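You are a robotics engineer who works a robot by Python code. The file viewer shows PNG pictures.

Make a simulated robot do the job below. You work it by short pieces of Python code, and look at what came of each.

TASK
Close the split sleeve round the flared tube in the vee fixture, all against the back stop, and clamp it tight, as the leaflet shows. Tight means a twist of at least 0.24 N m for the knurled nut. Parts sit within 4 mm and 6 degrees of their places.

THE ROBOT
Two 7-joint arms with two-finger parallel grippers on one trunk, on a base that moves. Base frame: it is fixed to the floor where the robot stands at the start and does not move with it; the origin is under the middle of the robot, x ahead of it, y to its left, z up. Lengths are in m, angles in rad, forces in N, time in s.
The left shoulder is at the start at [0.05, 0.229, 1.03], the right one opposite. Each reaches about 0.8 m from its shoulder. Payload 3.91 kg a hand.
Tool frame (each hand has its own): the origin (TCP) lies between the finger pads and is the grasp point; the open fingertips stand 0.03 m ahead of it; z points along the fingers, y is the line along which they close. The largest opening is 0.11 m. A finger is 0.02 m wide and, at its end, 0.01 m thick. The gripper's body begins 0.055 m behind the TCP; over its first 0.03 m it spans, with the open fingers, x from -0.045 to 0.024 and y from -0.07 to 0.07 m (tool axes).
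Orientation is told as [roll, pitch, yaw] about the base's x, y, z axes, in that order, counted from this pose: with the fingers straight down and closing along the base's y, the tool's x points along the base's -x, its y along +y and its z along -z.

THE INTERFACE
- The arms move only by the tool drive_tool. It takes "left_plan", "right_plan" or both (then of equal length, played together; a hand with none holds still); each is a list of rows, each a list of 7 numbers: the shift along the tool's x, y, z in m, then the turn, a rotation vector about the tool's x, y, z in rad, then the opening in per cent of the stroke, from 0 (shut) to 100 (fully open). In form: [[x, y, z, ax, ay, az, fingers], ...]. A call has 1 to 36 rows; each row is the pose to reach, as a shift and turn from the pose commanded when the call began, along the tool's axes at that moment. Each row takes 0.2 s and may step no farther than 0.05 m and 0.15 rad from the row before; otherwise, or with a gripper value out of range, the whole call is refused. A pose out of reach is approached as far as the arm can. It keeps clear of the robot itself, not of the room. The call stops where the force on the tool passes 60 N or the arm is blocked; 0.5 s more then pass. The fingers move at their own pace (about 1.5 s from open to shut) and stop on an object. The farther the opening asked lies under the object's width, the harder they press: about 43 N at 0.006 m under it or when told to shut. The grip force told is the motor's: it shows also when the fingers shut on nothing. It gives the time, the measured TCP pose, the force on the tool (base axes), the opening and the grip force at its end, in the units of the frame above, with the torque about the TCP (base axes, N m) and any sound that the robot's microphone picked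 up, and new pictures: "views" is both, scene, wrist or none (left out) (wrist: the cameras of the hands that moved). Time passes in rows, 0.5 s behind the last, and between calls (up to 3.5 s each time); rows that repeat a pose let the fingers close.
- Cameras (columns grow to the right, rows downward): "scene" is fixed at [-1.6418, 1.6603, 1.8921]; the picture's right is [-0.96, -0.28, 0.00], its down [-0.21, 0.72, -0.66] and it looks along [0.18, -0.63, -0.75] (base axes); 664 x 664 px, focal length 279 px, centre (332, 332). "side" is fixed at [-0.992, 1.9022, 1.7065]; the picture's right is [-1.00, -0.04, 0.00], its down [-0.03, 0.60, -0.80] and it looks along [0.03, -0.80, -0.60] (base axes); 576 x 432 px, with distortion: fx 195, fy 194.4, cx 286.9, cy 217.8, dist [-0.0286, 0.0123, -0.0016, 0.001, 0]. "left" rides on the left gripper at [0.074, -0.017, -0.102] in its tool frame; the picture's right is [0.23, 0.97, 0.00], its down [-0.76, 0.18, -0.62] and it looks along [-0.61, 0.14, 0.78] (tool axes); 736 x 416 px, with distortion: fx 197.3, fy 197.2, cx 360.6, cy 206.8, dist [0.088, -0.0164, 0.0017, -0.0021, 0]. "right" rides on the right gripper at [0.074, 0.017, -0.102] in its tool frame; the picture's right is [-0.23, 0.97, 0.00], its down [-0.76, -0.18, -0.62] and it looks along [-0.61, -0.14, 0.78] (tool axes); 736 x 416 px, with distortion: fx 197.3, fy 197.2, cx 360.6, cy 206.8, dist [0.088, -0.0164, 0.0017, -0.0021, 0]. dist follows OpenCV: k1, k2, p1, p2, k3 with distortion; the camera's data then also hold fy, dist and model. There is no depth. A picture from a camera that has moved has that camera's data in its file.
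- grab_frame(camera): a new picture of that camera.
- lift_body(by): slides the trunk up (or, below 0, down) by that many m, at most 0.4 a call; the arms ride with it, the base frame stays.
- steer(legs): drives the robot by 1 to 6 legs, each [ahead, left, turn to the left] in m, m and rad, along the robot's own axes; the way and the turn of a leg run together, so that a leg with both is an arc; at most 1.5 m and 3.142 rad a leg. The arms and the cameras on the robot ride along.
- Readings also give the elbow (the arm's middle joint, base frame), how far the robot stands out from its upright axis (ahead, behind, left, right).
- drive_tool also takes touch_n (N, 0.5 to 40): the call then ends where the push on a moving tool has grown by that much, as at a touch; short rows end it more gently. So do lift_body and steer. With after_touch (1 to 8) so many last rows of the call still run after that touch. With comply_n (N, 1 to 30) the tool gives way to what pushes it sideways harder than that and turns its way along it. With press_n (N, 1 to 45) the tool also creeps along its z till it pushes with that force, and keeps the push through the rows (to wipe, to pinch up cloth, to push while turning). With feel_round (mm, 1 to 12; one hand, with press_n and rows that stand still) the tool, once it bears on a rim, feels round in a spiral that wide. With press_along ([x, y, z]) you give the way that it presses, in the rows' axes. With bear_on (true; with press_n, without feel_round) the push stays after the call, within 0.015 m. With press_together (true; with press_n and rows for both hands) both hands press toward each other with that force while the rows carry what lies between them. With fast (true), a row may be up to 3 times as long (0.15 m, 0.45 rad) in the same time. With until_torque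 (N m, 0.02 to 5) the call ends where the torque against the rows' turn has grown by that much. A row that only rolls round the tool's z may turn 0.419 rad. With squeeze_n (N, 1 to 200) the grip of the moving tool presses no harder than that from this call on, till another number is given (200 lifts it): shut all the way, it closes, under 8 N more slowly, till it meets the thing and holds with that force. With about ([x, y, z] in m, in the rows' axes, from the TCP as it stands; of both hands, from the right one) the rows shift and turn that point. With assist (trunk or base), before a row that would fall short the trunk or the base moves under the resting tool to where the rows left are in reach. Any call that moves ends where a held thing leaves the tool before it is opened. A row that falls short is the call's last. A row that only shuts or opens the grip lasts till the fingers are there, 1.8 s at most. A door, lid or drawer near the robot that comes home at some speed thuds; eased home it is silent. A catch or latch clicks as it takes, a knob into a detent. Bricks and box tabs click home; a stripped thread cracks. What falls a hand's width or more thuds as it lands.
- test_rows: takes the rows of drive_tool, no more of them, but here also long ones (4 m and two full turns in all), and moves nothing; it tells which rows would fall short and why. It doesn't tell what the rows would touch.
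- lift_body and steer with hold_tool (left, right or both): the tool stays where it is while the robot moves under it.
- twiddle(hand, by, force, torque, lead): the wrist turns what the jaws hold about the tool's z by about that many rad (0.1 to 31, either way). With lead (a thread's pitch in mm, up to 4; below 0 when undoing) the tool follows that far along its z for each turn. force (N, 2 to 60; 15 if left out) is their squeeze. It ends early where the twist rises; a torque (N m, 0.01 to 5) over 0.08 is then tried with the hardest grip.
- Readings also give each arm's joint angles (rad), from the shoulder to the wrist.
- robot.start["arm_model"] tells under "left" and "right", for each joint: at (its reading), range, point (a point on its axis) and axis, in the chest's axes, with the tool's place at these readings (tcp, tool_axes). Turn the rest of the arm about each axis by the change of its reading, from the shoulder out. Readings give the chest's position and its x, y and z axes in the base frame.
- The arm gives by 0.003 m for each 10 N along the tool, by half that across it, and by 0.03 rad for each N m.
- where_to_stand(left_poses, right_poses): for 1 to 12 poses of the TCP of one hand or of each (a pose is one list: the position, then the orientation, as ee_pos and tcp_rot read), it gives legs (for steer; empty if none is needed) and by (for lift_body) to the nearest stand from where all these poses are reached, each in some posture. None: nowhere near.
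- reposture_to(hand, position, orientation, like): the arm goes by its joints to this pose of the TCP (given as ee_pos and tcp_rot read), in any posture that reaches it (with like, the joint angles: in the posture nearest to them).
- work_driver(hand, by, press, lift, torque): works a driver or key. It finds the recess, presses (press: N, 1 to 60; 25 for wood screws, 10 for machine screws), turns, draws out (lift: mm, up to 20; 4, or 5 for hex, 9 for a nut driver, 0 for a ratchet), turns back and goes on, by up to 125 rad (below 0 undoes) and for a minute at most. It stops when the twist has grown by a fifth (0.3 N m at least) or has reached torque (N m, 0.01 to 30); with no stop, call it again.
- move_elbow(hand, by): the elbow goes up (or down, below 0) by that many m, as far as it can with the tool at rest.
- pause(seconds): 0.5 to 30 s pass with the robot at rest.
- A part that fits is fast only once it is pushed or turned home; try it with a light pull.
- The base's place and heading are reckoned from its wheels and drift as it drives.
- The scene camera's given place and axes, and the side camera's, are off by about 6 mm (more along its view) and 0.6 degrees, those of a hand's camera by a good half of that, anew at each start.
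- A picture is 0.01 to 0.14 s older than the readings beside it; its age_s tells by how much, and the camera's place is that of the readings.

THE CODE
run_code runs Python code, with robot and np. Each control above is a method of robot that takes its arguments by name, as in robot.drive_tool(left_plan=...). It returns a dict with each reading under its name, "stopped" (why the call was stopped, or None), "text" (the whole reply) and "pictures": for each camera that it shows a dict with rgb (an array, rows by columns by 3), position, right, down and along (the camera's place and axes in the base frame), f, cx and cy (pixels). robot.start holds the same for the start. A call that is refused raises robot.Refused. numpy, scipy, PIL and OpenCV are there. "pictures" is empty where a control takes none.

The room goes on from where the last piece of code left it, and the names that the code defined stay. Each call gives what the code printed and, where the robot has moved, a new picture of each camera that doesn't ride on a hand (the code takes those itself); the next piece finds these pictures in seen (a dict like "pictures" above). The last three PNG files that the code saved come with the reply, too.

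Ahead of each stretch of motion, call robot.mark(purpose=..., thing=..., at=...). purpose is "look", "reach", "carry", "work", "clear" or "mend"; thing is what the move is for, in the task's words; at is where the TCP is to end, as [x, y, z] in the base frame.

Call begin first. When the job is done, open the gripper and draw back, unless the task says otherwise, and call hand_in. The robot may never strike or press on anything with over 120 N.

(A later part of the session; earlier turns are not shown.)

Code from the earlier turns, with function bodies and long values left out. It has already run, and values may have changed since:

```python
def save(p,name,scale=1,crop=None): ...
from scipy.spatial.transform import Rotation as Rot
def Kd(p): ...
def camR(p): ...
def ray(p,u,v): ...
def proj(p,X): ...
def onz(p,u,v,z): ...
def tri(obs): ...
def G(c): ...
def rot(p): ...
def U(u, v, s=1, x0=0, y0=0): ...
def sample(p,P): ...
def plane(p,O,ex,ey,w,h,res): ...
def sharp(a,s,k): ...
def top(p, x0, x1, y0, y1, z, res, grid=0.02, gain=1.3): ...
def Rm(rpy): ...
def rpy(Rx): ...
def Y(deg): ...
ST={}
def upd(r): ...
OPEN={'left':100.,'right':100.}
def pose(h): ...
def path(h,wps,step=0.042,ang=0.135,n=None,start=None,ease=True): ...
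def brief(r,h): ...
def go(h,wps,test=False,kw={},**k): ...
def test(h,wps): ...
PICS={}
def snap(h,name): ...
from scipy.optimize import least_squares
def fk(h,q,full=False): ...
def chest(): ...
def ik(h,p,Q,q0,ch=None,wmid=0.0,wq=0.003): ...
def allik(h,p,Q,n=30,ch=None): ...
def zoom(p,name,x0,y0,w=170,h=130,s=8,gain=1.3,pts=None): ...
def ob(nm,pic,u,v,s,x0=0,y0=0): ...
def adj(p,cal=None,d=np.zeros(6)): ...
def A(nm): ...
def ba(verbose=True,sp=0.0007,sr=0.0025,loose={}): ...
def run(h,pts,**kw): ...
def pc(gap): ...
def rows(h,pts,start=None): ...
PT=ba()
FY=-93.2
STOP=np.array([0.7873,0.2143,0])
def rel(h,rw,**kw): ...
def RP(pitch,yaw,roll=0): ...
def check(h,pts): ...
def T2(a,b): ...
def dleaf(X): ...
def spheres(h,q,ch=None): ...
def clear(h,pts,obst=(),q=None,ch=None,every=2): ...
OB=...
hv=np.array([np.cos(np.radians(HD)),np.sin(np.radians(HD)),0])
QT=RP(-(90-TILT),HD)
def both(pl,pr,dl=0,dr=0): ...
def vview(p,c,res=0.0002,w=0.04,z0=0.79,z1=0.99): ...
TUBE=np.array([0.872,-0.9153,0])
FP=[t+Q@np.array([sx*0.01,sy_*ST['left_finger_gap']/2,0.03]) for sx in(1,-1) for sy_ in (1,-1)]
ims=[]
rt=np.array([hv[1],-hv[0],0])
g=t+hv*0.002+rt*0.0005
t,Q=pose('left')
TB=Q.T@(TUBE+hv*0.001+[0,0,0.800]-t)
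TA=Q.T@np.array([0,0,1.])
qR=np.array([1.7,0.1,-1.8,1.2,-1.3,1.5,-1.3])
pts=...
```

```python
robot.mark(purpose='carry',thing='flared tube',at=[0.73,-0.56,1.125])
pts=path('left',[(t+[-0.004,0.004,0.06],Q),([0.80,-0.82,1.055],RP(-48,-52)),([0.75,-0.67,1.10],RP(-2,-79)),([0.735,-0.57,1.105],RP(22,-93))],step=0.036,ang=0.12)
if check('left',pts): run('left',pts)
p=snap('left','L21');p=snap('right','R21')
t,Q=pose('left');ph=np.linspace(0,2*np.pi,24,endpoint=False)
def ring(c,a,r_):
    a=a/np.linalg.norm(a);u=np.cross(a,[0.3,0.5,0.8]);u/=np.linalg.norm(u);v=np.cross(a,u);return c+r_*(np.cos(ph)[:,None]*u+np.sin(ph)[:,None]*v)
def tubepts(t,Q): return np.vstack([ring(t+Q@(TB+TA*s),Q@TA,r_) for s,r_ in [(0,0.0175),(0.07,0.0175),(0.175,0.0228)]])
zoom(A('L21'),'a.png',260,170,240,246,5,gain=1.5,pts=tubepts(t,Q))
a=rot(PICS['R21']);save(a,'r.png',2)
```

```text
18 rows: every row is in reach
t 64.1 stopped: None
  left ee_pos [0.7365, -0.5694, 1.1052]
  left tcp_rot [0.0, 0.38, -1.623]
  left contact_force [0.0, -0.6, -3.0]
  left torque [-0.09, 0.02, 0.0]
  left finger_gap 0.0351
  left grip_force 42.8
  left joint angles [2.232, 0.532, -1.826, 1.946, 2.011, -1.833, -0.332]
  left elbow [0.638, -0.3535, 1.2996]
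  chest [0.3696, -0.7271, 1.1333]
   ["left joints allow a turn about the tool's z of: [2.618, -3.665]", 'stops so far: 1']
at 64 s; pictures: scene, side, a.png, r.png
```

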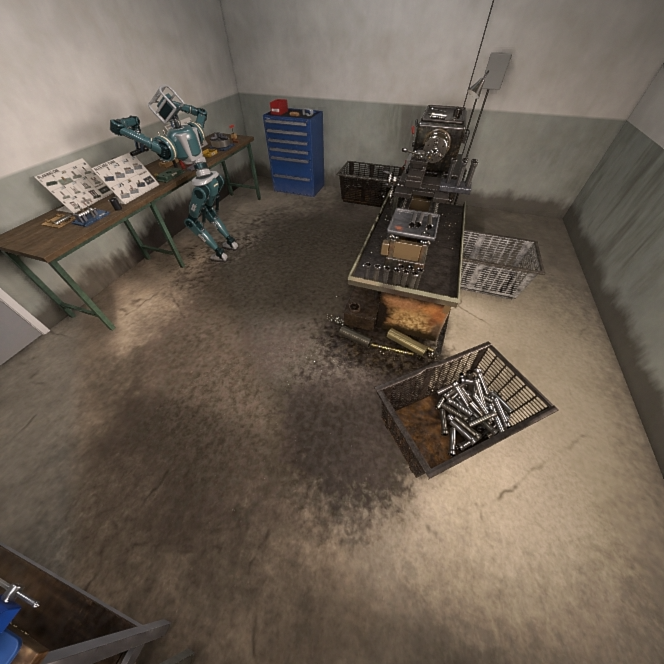

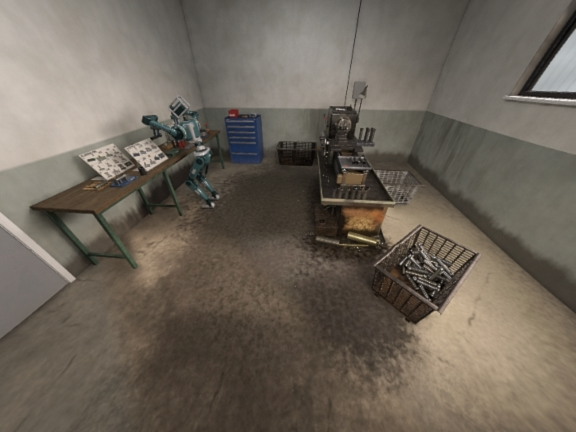

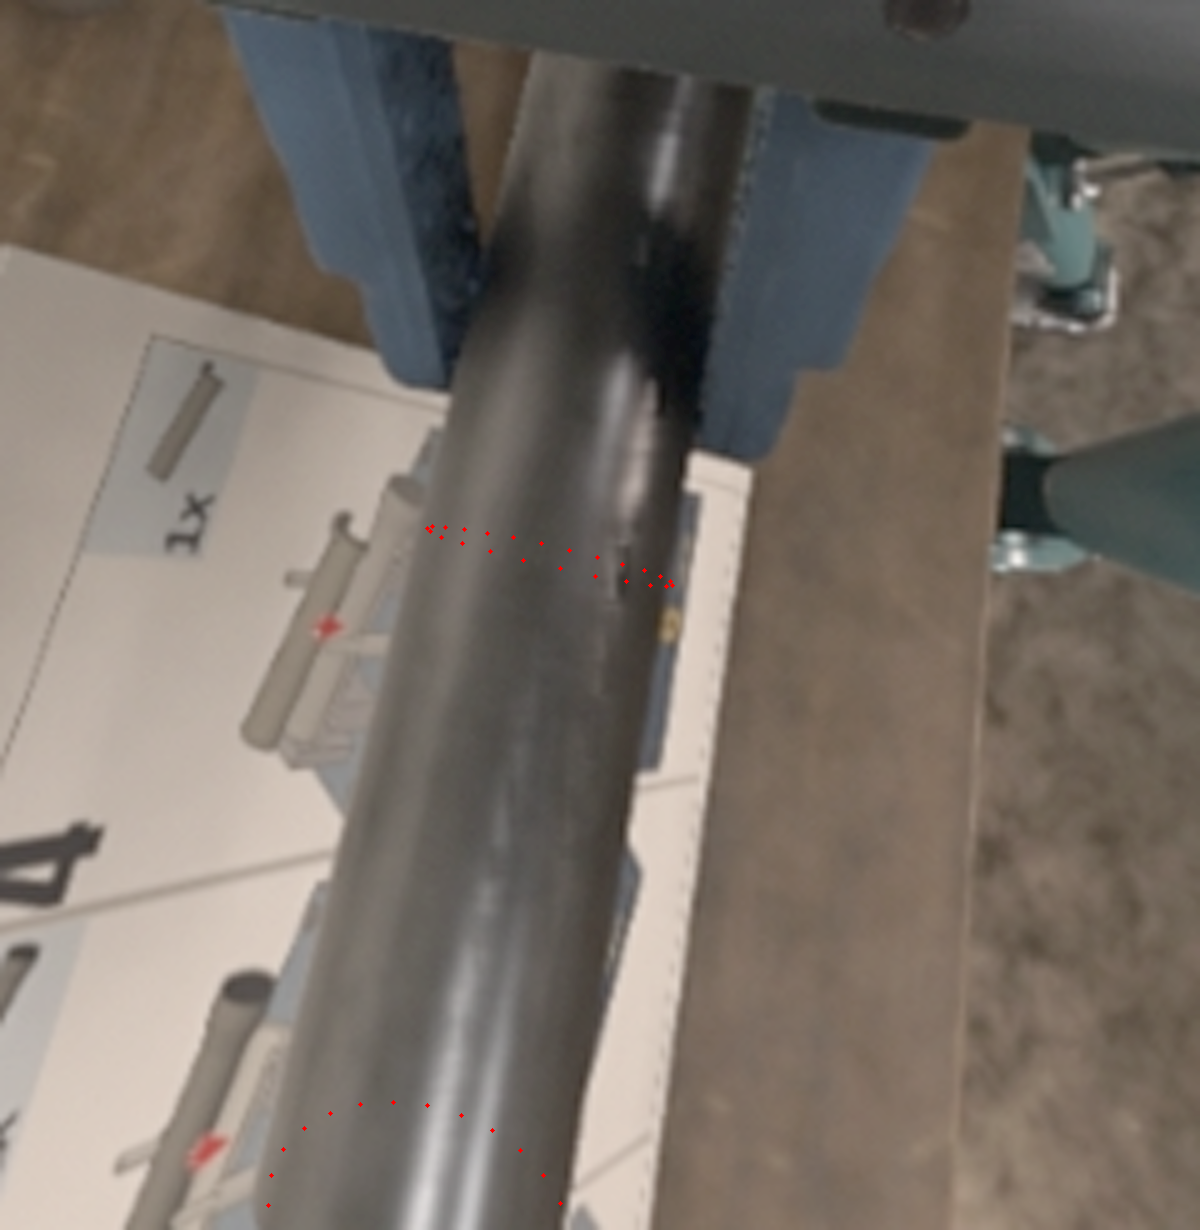

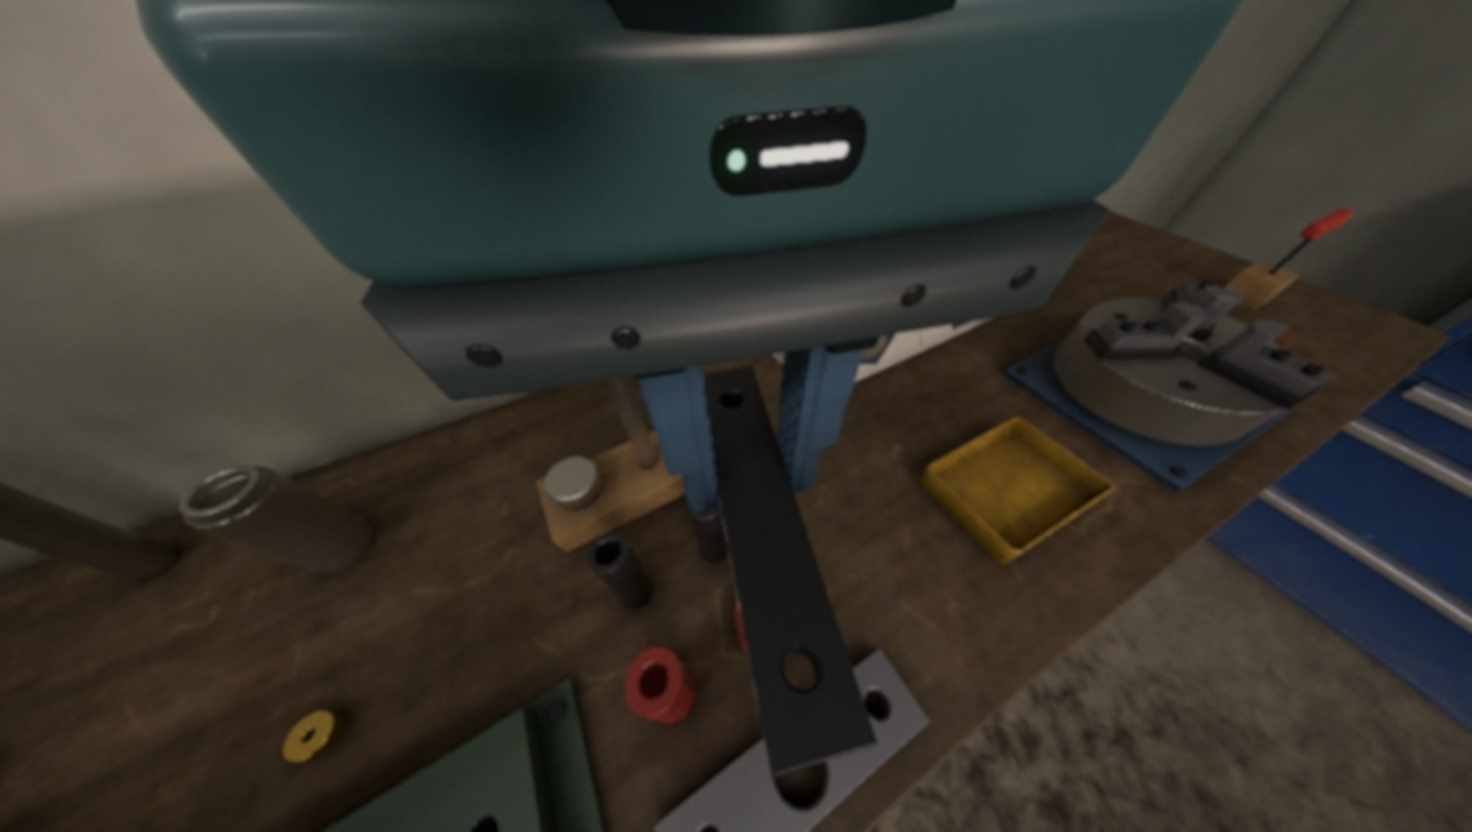

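```python
robot.mark(purpose='carry',thing='flared tube',at=[0.805,0.11,1.105])
r=upd(robot.steer(legs=[[-0.036,0.15,0.0],[0.003,0.32,0.0],[0.108,0.205,0.0]]));print(r['text'])
p=snap('left','L22');save(rot(p),'l.png',2)
p=snap('right','R22');save(rot(p),'r.png',2)
```

```text
clock: 71.1
left_ee_pos: [0.8066, 0.0972, 1.1058]
left_tcp_rot: [0.0, 0.378, -1.624]
left_contact_force: [0.0, 1.2, -2.8]
left_torque: [-0.08, 0.0, 0.0]
left_finger_gap: 0.0352
left_grip_force: 42.9
left_joint angles: [2.232, 0.531, -1.824, 1.944, 2.011, -1.833, -0.33]
left_elbow: [0.708, 0.3115, 1.3009]
right_ee_pos: [0.791, -0.4029, 1.1384]
right_tcp_rot: [0.002, -0.003, -0.35]
right_contact_force: [-0.1, -0.9, -3.6]
right_torque: [0.01, -0.1, 0.01]
right_finger_gap: 0.0255
right_grip_force: 42.9
right_joint angles: [2.412, 1.255, -1.88, 1.944, -1.143, 1.93, -2.053]
right_elbow: [0.5717, -0.5784, 1.2145]
trunk travel left (down, up): [-0.354, 0.149]
robot x, y, heading: [0.4433, -0.0606, 0.007]
stands out: [0.425, 0.295, 0.432, 0.584]
chest position: [0.4391, -0.0601, 1.1338]
chest axes: [[1.0, 0.0077, 0.0001], [-0.0077, 1.0, 0.0007], [-0.0001, -0.0007, 1.0]]
stops so far: 1
at 71 s; pictures: scene, side, l.png, r.png
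```

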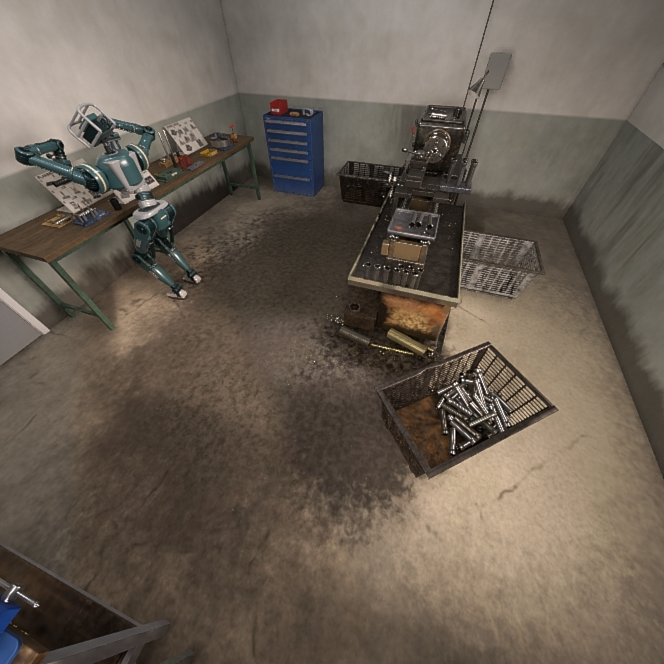

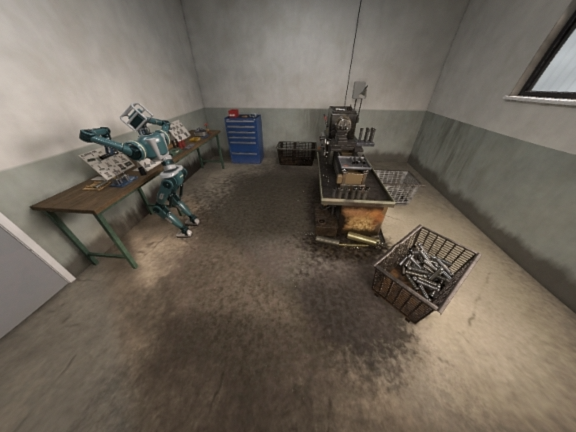

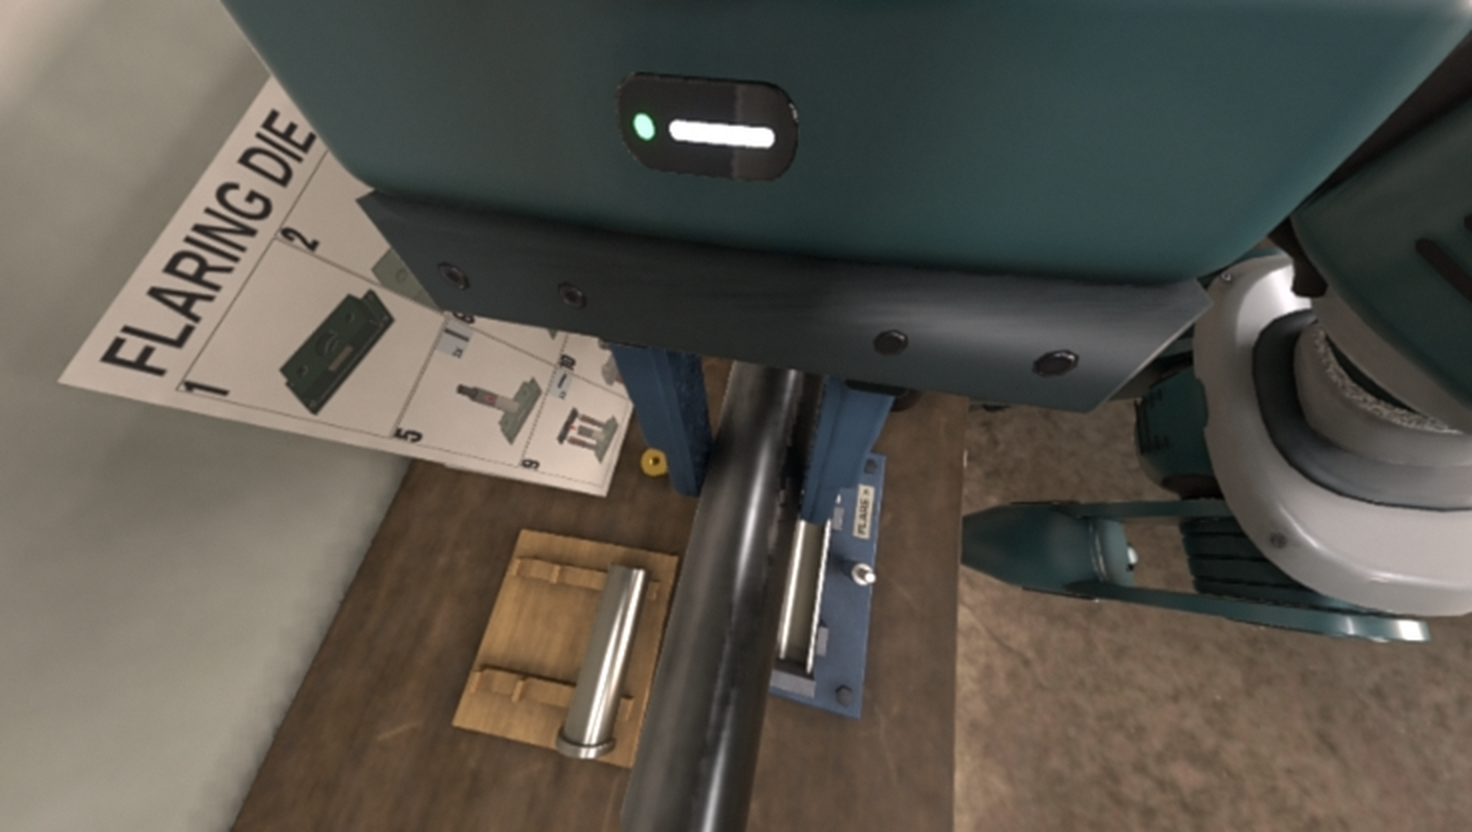

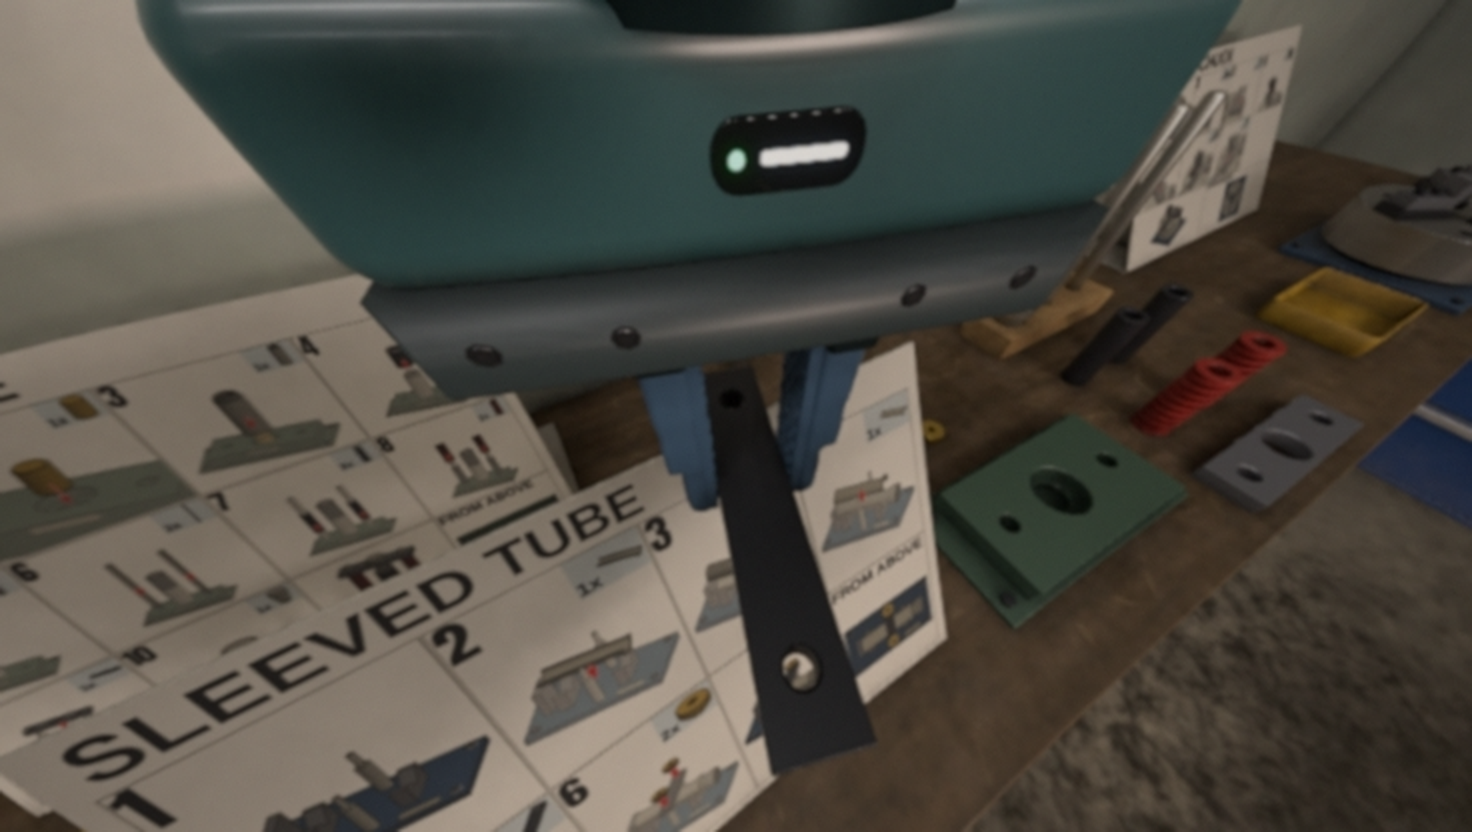

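```python
zoom(A('L22'),'a.png',220,215,240,180,6,gain=1.3,pts=np.array([PT[k] for k in ['rackBR','rackBL','rackFR','nut','boltFL','fixFL','studF','stopFL','stopFR','v1FL','v1FR']]))
```

```text
at 71 s; pictures: a.png
```

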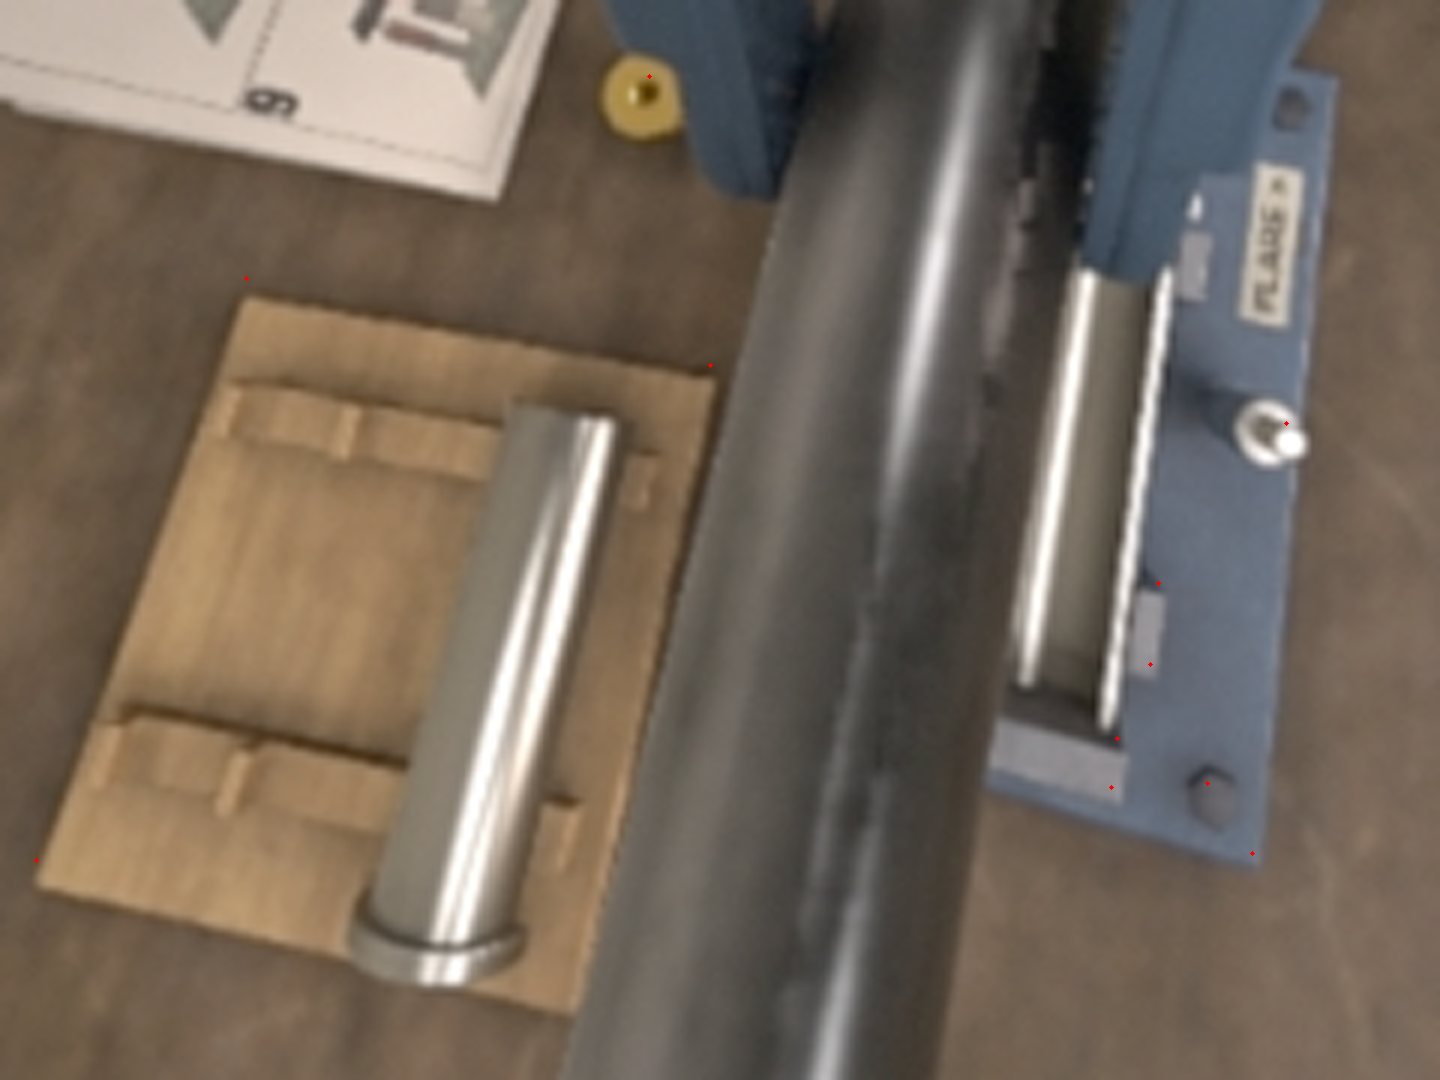

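```python
CEN=np.array([0.7825,0.1334,0])
def mv(X,d): 
    X=np.array(X,float);return (X-CEN)@Rot.from_rotvec([0,0,d[3]]).as_matrix().T+CEN+d[:3]
def reg(pic,obs,d0=np.zeros(4),sz=0.002):
    p=A(pic);X=np.array([PT[k] for k in obs]);uv=np.array(list(obs.values()))
    f=lambda d:np.r_[((proj(p,mv(X,d))-uv)/0.4).ravel(),d[2]/sz]
    s=least_squares(f,d0,x_scale=0.001,loss='soft_l1');print('drift',s.x,'res px',np.round(np.linalg.norm(s.fun[:-1].reshape(-1,2),axis=1)*0.4,1));return s.x
z=(6,220,215)
DR=reg('L22',dict(rackBR=U(245,294,*z),rackBL=U(34,883,*z),rackFR=U(716,379,*z),nut=U(642,93,*z),boltFL=U(1214,797,*z),fixFL=U(1261,866,*z),studF=U(1292,443,*z),stopFL=U(1121,802,*z),v1FL=U(1157,679,*z),v1FR=U(1166,595,*z)))
def frame(DR):
    fy=FY+np.degrees(DR[3]);return mv(STOP,DR)*[1,1,0],np.array([np.cos(np.radians(fy)),np.sin(np.radians(fy)),0]),fy
def tubepose(DR,gap,zax):
    s,d,fy=frame(DR);Q=RP(np.degrees(np.arctan2(-TA[2],-TA[0])),fy)
    return s+d*gap+[0,0,zax]-Q@TB,Q
g,Q=tubepose(DR,0.004,0.902);print(g,Q@TA)
robot.mark(purpose='carry',thing='flared tube',at=(g-[0,0,0.036]).tolist())
pts=path('left',[(g+[0.002,0,0.07],Q),(g,Q)],step=0.034)
if check('left',pts): run('left',pts)
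p=snap('left','L23');save(rot(p),'l.png',2)
zoom(A('L23'),'a.png',250,200,240,216,5,gain=1.4,pts=mv([PT[k] for k in ['rackFR','nut','boltFL','boltBL','fixFL','fixBL','studF','studB','postF','stopFL','stopFR','stopBL','stopBR','v1FL','v1FR','v1BL','v1BR']],DR))
```

```text
drift [-0.0016  0.0031  0.0001  0.0079] res px [0.2 0.6 0.6 1.4 0.1 0.2 1.1 0.3 0.1 0.3]
[0.7788 0.105  0.9278] [-0.0465 -0.9989 -0.    ]
7 rows: every row is in reach
t 72.9 stopped: None
  left ee_pos [0.78, 0.1063, 0.9255]
  left tcp_rot [-0.001, 0.386, -1.625]
  left contact_force [-0.1, -0.1, -3.6]
  left torque [-0.08, -0.03, -0.01]
  left finger_gap 0.0352
  left grip_force 42.9
  left joint angles [1.967, 0.492, -2.1, 2.171, 1.662, -1.494, -0.068]
  left elbow [0.7491, 0.3048, 1.2316]
  chest [0.4407, -0.0591, 1.1339]
   ["left joints allow a turn about the tool's z of: [2.793, -3.142]", 'stops so far: 1']
at 73 s; pictures: scene, side, l.png, a.png
```

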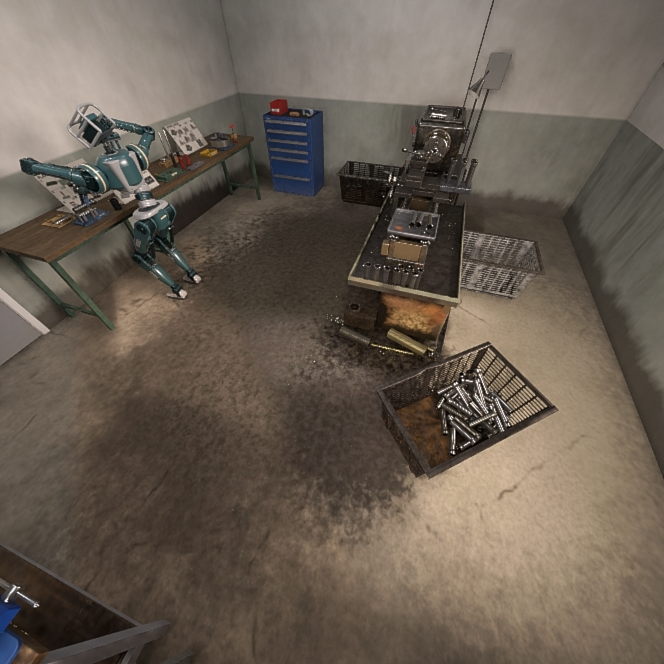

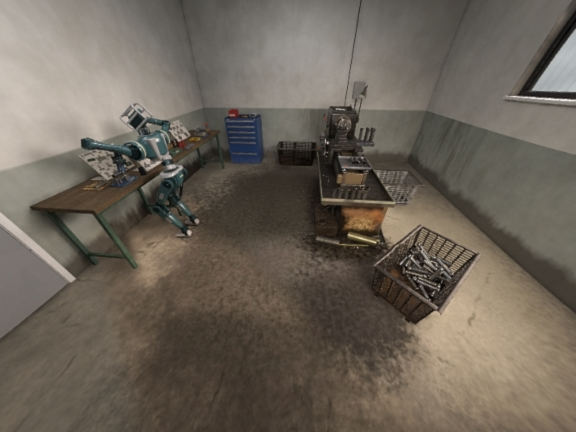

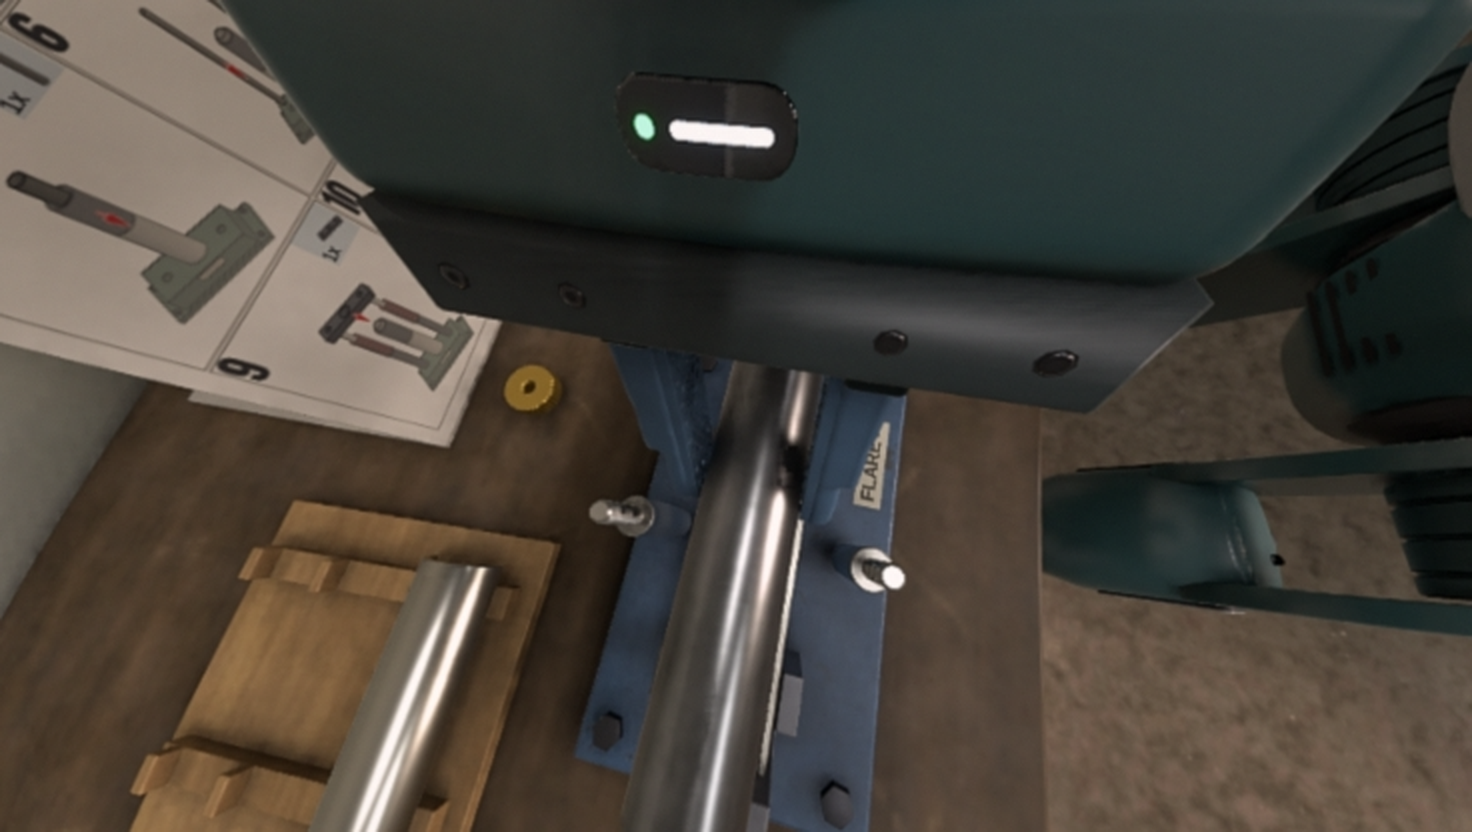

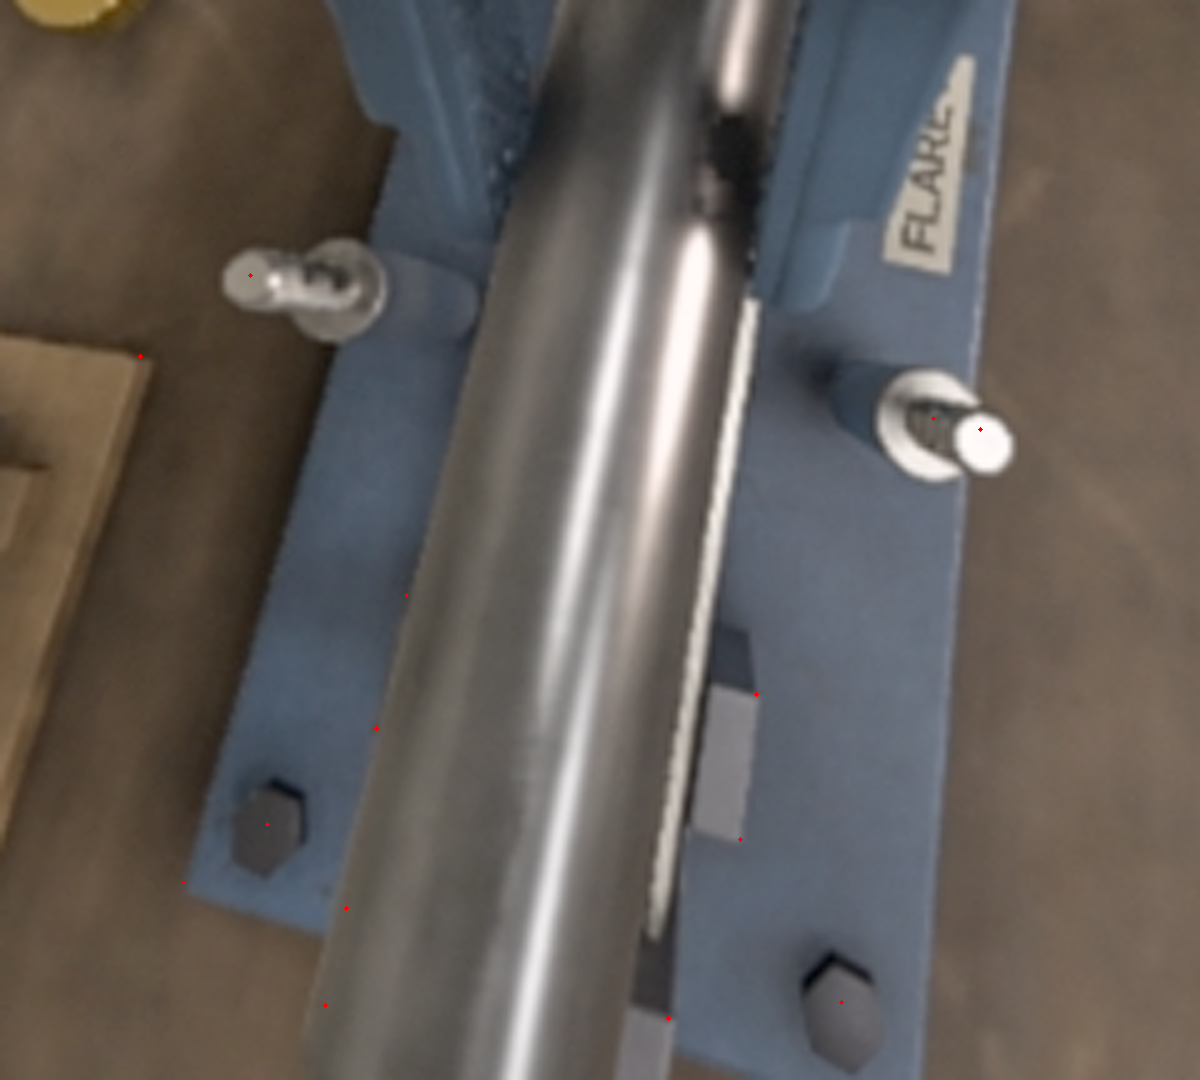

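```python
z=(5,250,200)
DR=reg('L23',dict(rackFR=U(152,358,*z),nut=U(531,386,2),boltFL=U(843,1016,*z),boltBL=U(264,831,*z),fixBL=U(183,891,*z),studF=U(984,443,*z),studB=U(251,280,*z),postF=U(932,425,*z),stopFR=U(675,1016,*z),v1FL=U(741,841,*z),v1FR=U(759,694,*z)),DR)
p=A('L23');t,Q=PICS['L23']['tcp']
# tube line from its outline
for a_,b_ in [((479,320),(745,300)),((310,1030),(617,1060))]:
    o,d1=ray(p,*U(*a_,*z));o,d2=ray(p,*U(*b_,*z));ax=Q@TA
    e1=d1-ax*(d1@ax);e2=d2-ax*(d2@ax);e1/=np.linalg.norm(e1);e2/=np.linalg.norm(e2);m=(e1+e2)/np.linalg.norm(e1+e2)
    D=0.0176/np.sin(np.arccos(e1@e2)/2);c=o+m*D;b0=t+Q@TB;off=c-b0;off-=ax*(off@ax);print('off',off)
g,Qg=tubepose(DR,0.004,0.875);print(g,t)
go('left',[(g,Qg)],step=0.012)
g,Qg=tubepose(DR,0.004,0.858)
go('left',[(g,Qg)],step=0.002,ease=False,kw=dict(touch_n=3))
t,Q=pose('left');print('plain end',t+Q@TB)
p=snap('left','L24');zoom(A('L24'),'a.png',250,170,240,246,5,gain=1.4)
```

```text
drift [-0.002   0.0038  0.      0.0073] res px [2.3 0.1 1.6 0.8 0.8 1.4 0.2 0.7 2.2 0.9 1.3]
off [-0.0019  0.0001  0.0067]
off [-0.0011  0.0001  0.0007]
[0.7784 0.1057 0.9008] [0.78   0.1063 0.9255]
t 73.8 stopped: None
  left ee_pos [0.7789, 0.1044, 0.9025]
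  left tcp_rot [-0.002, 0.384, -1.616]
  left contact_force [-0.6, -0.9, -3.0]
  left torque [-0.05, 0.02, 0.01]
  left finger_gap 0.0352
  left grip_force 43.1
  left joint angles [1.911, 0.475, -2.129, 2.159, 1.604, -1.463, -0.033]
  left elbow [0.7571, 0.3006, 1.2213]
  chest [0.4407, -0.0591, 1.1339]
   ["left joints allow a turn about the tool's z of: [2.967, -2.967]", 'stops so far: 1']
t 75.8 stopped: stopped in row 8 (left hand): the force on the tool changed by as much as was asked; the commanded pose now lies on the row's line, as far along as the tool got
  left ee_pos [0.7787, 0.1068, 0.892]
  left tcp_rot [-0.002, 0.384, -1.616]
  left contact_force [0.2, -0.2, -2.8]
  left torque [-0.09, 0.04, 0.02]
  left finger_gap 0.0352
  left grip_force 42.4
  left joint angles [1.888, 0.471, -2.142, 2.154, 1.58, -1.452, -0.026]
  left elbow [0.7579, 0.2996, 1.2141]
  chest [0.4405, -0.0591, 1.1338]
   ["left joints allow a turn about the tool's z of: [2.967, -2.967]", 'stops so far: 1', "stopped in row 8 (left hand): the force on the tool changed by as much as was asked; the commanded pose now lies on the row's line, as far along as the tool got"]
plain end [0.7843 0.2152 0.866 ]
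at 76 s; pictures: scene, side, a.png
```

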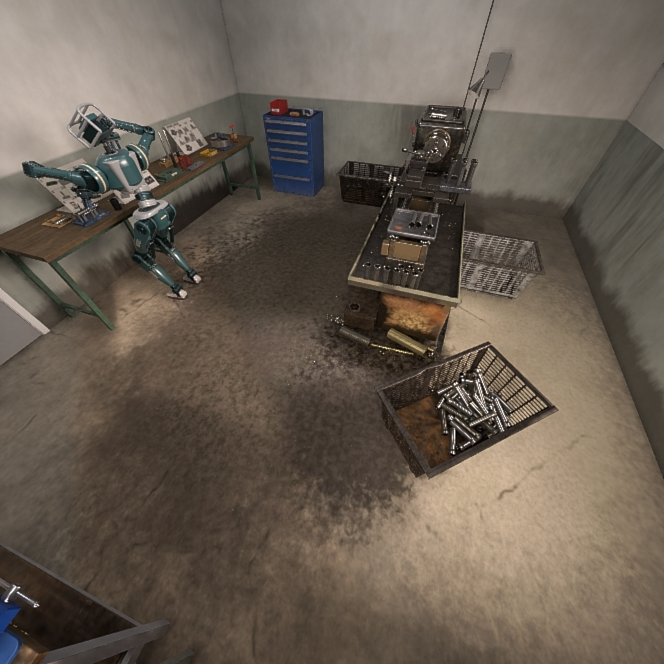

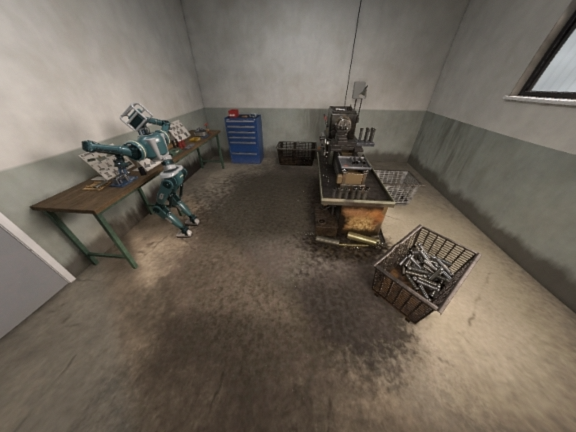

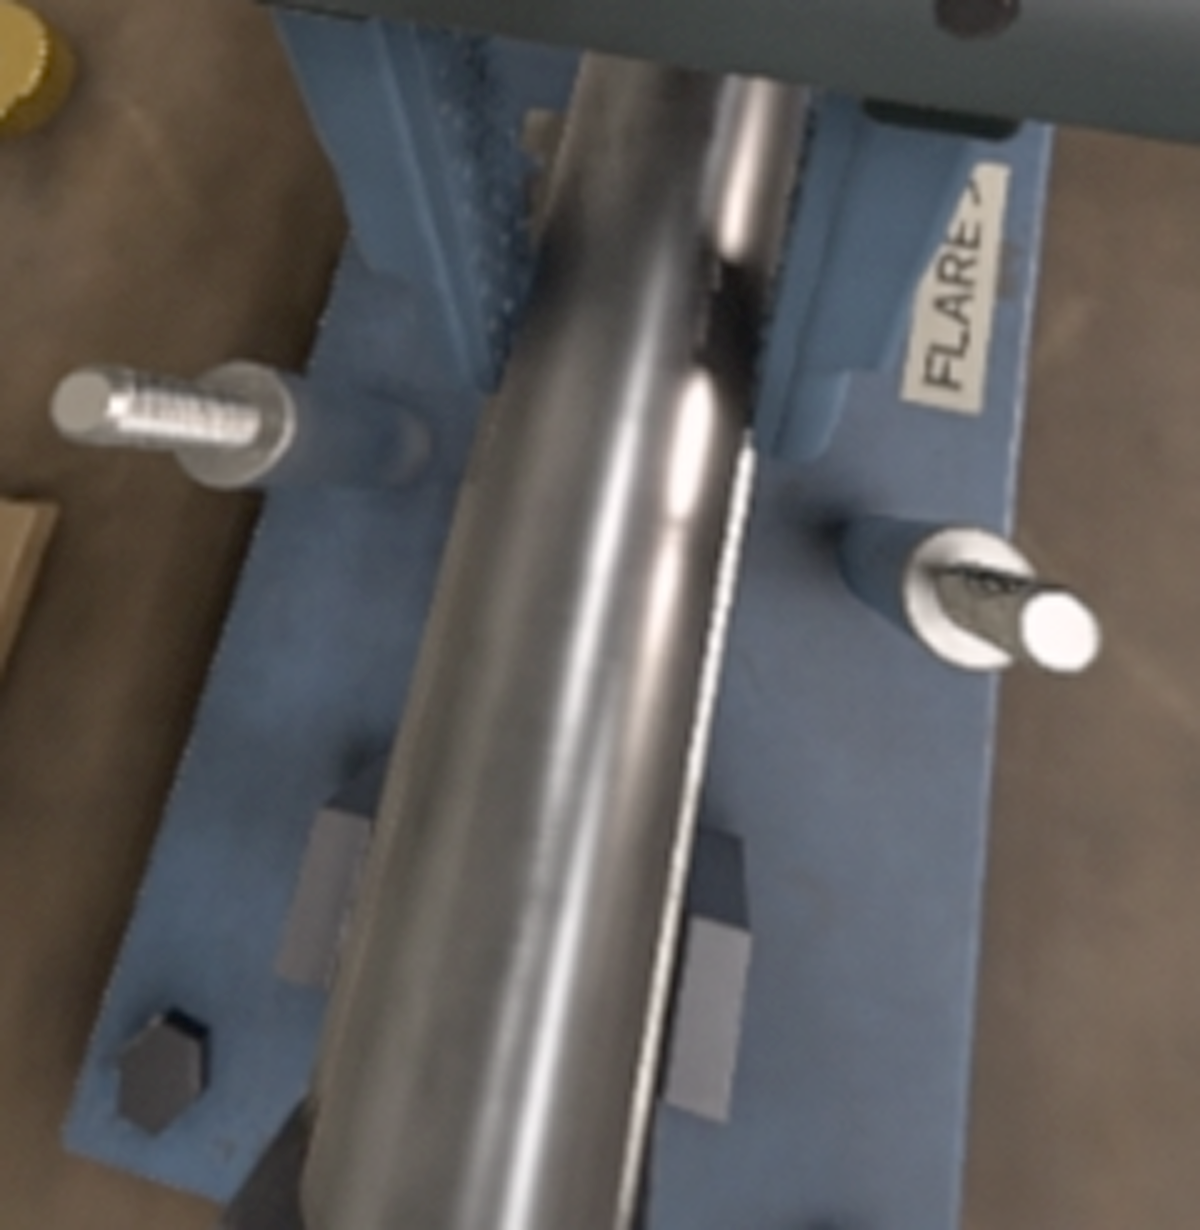

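```python
robot.mark(purpose='work',thing='flared tube against the back stop',at=(t-frame(DR)[1]*0.003).tolist())
rel('left',[[*(-TA*0.0012*i),0,0,0,OPEN['left']] for i in range(1,9)],touch_n=3.5)
t,Q=pose('left');print('plain end',t+Q@TB,'stop',frame(DR)[0])
p=snap('left','L25');zoom(A('L25'),'a.png',250,170,240,246,5,gain=1.4)
```

```text
t 77.6 stopped: stopped in row 7 (left hand): the force on the tool changed by as much as was asked; the commanded pose now lies on the row's line, as far along as the tool got
  left ee_pos [0.7789, 0.1104, 0.892]
  left tcp_rot [-0.002, 0.387, -1.618]
  left contact_force [0.4, -0.2, -3.2]
  left torque [-0.12, -0.01, 0.04]
  left finger_gap 0.0352
  left grip_force 42.4
  left joint angles [1.892, 0.483, -2.145, 2.159, 1.574, -1.454, -0.033]
  left elbow [0.7595, 0.3009, 1.2132]
  chest [0.4406, -0.0592, 1.1339]
   ["left joints allow a turn about the tool's z of: [2.967, -2.967]", 'stops so far: 1', "stopped in row 7 (left hand): the force on the tool changed by as much as was asked; the commanded pose now lies on the row's line, as far along as the tool got"]
plain end [0.7847 0.2189 0.8663] stop [0.7847 0.2182 0.    ]
at 78 s; pictures: scene, side, a.png
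```

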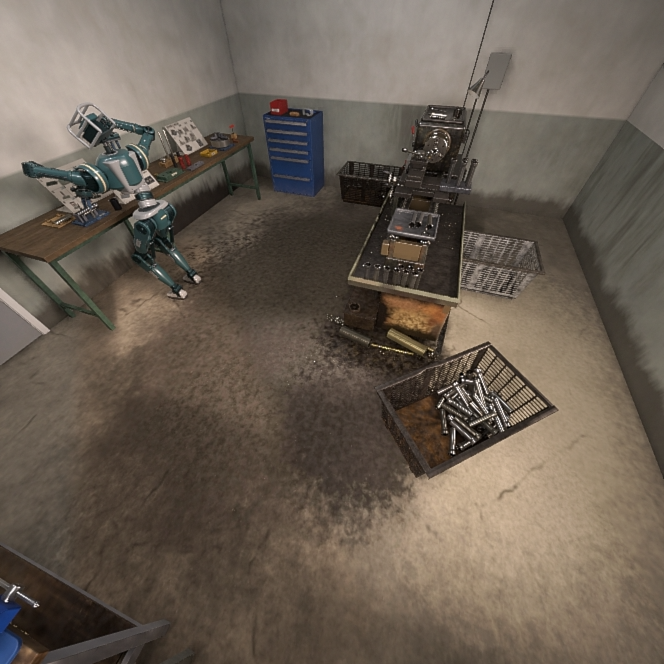

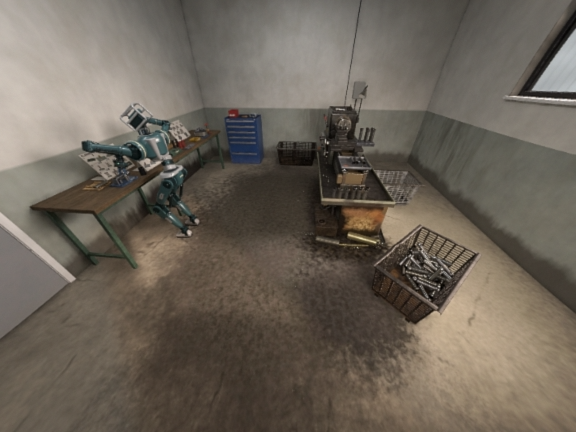

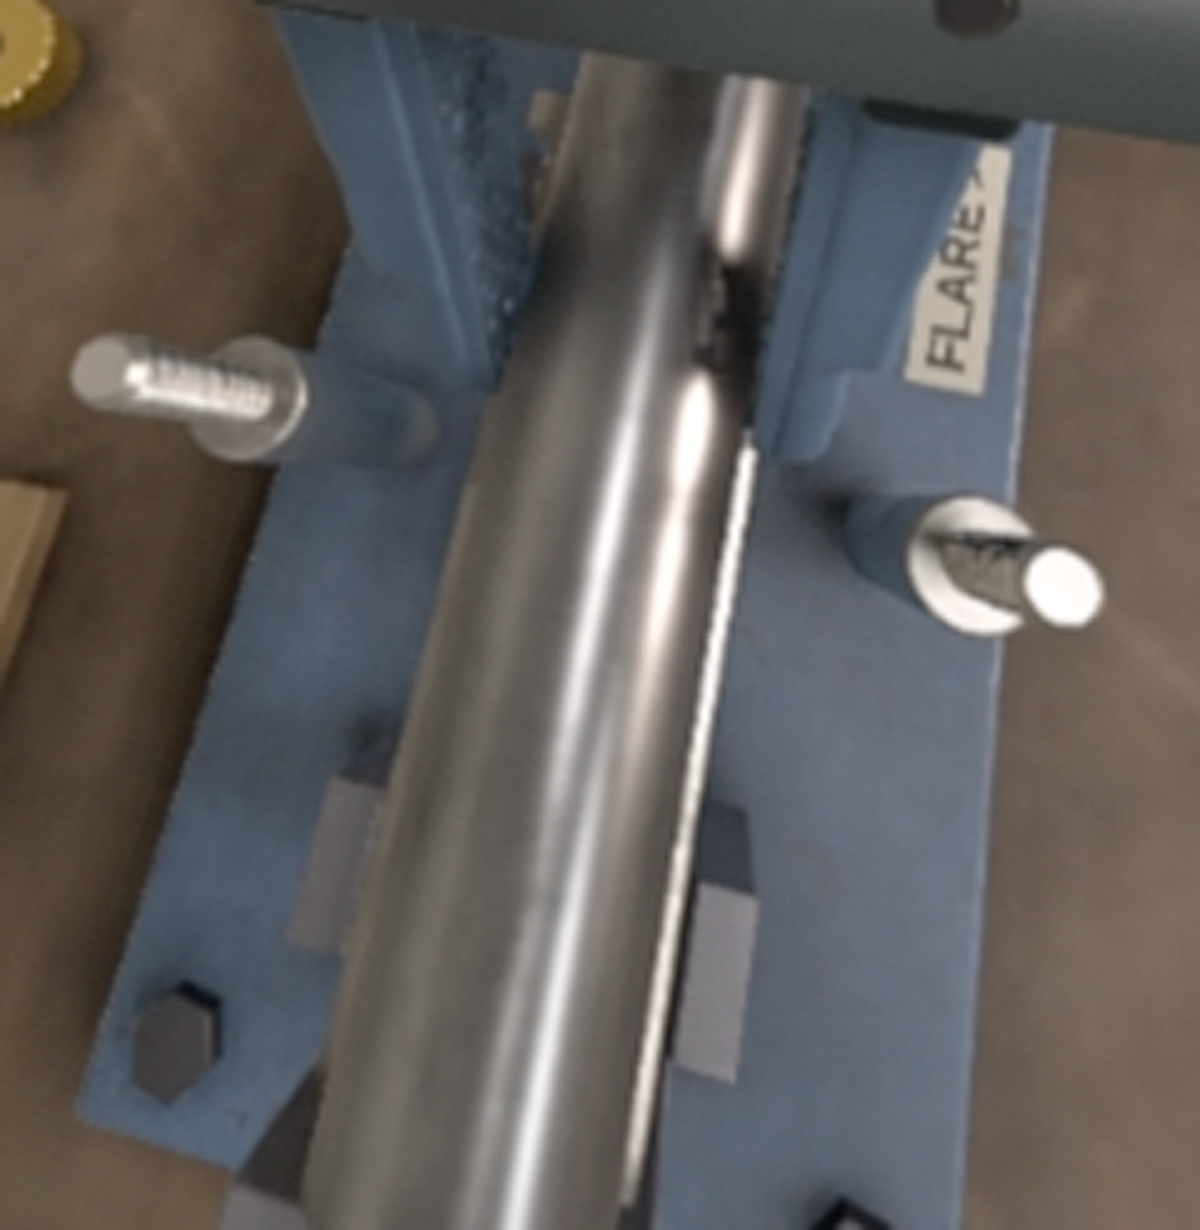

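```python
t,Q=pose('left');s,d,fy=frame(DR)
OPEN['left']=pc(0.044)
pts=[(t,Q,pc(0.044))]*2+path('left',[(t+[0,0,0.03],Q,0.046),([0.795,0.145,0.985],RP(4,fy+4),0.06)],step=0.03)
robot.mark(purpose='clear',thing='flared tube',at=[0.795,0.145,0.985])
if check('left',pts): run('left',pts)
p=snap('left','L26');save(rot(p),'l.png',2)
save(top(A('L26'),0.70,0.87,0.02,0.26,0.860,0.0002,grid=0.01),'a.png')
```

```text
7 rows: every row is in reach
t 80.1 stopped: None
  left ee_pos [0.7937, 0.1447, 0.9859]
  left tcp_rot [0.005, 0.069, -1.552]
  left contact_force [-0.6, -0.1, -0.1]
  left torque [0.02, 0.02, 0.01]
  left finger_gap 0.0602
  left grip_force 0.0
  left joint angles [2.086, 0.888, -2.0, 2.204, 1.792, -1.438, -0.333]
  left elbow [0.6714, 0.399, 1.2285]
  chest [0.4393, -0.0584, 1.1326]
   ["left joints allow a turn about the tool's z of: [2.618, -3.491]", 'stops so far: 1']
at 80 s; pictures: scene, side, l.png, a.png
```

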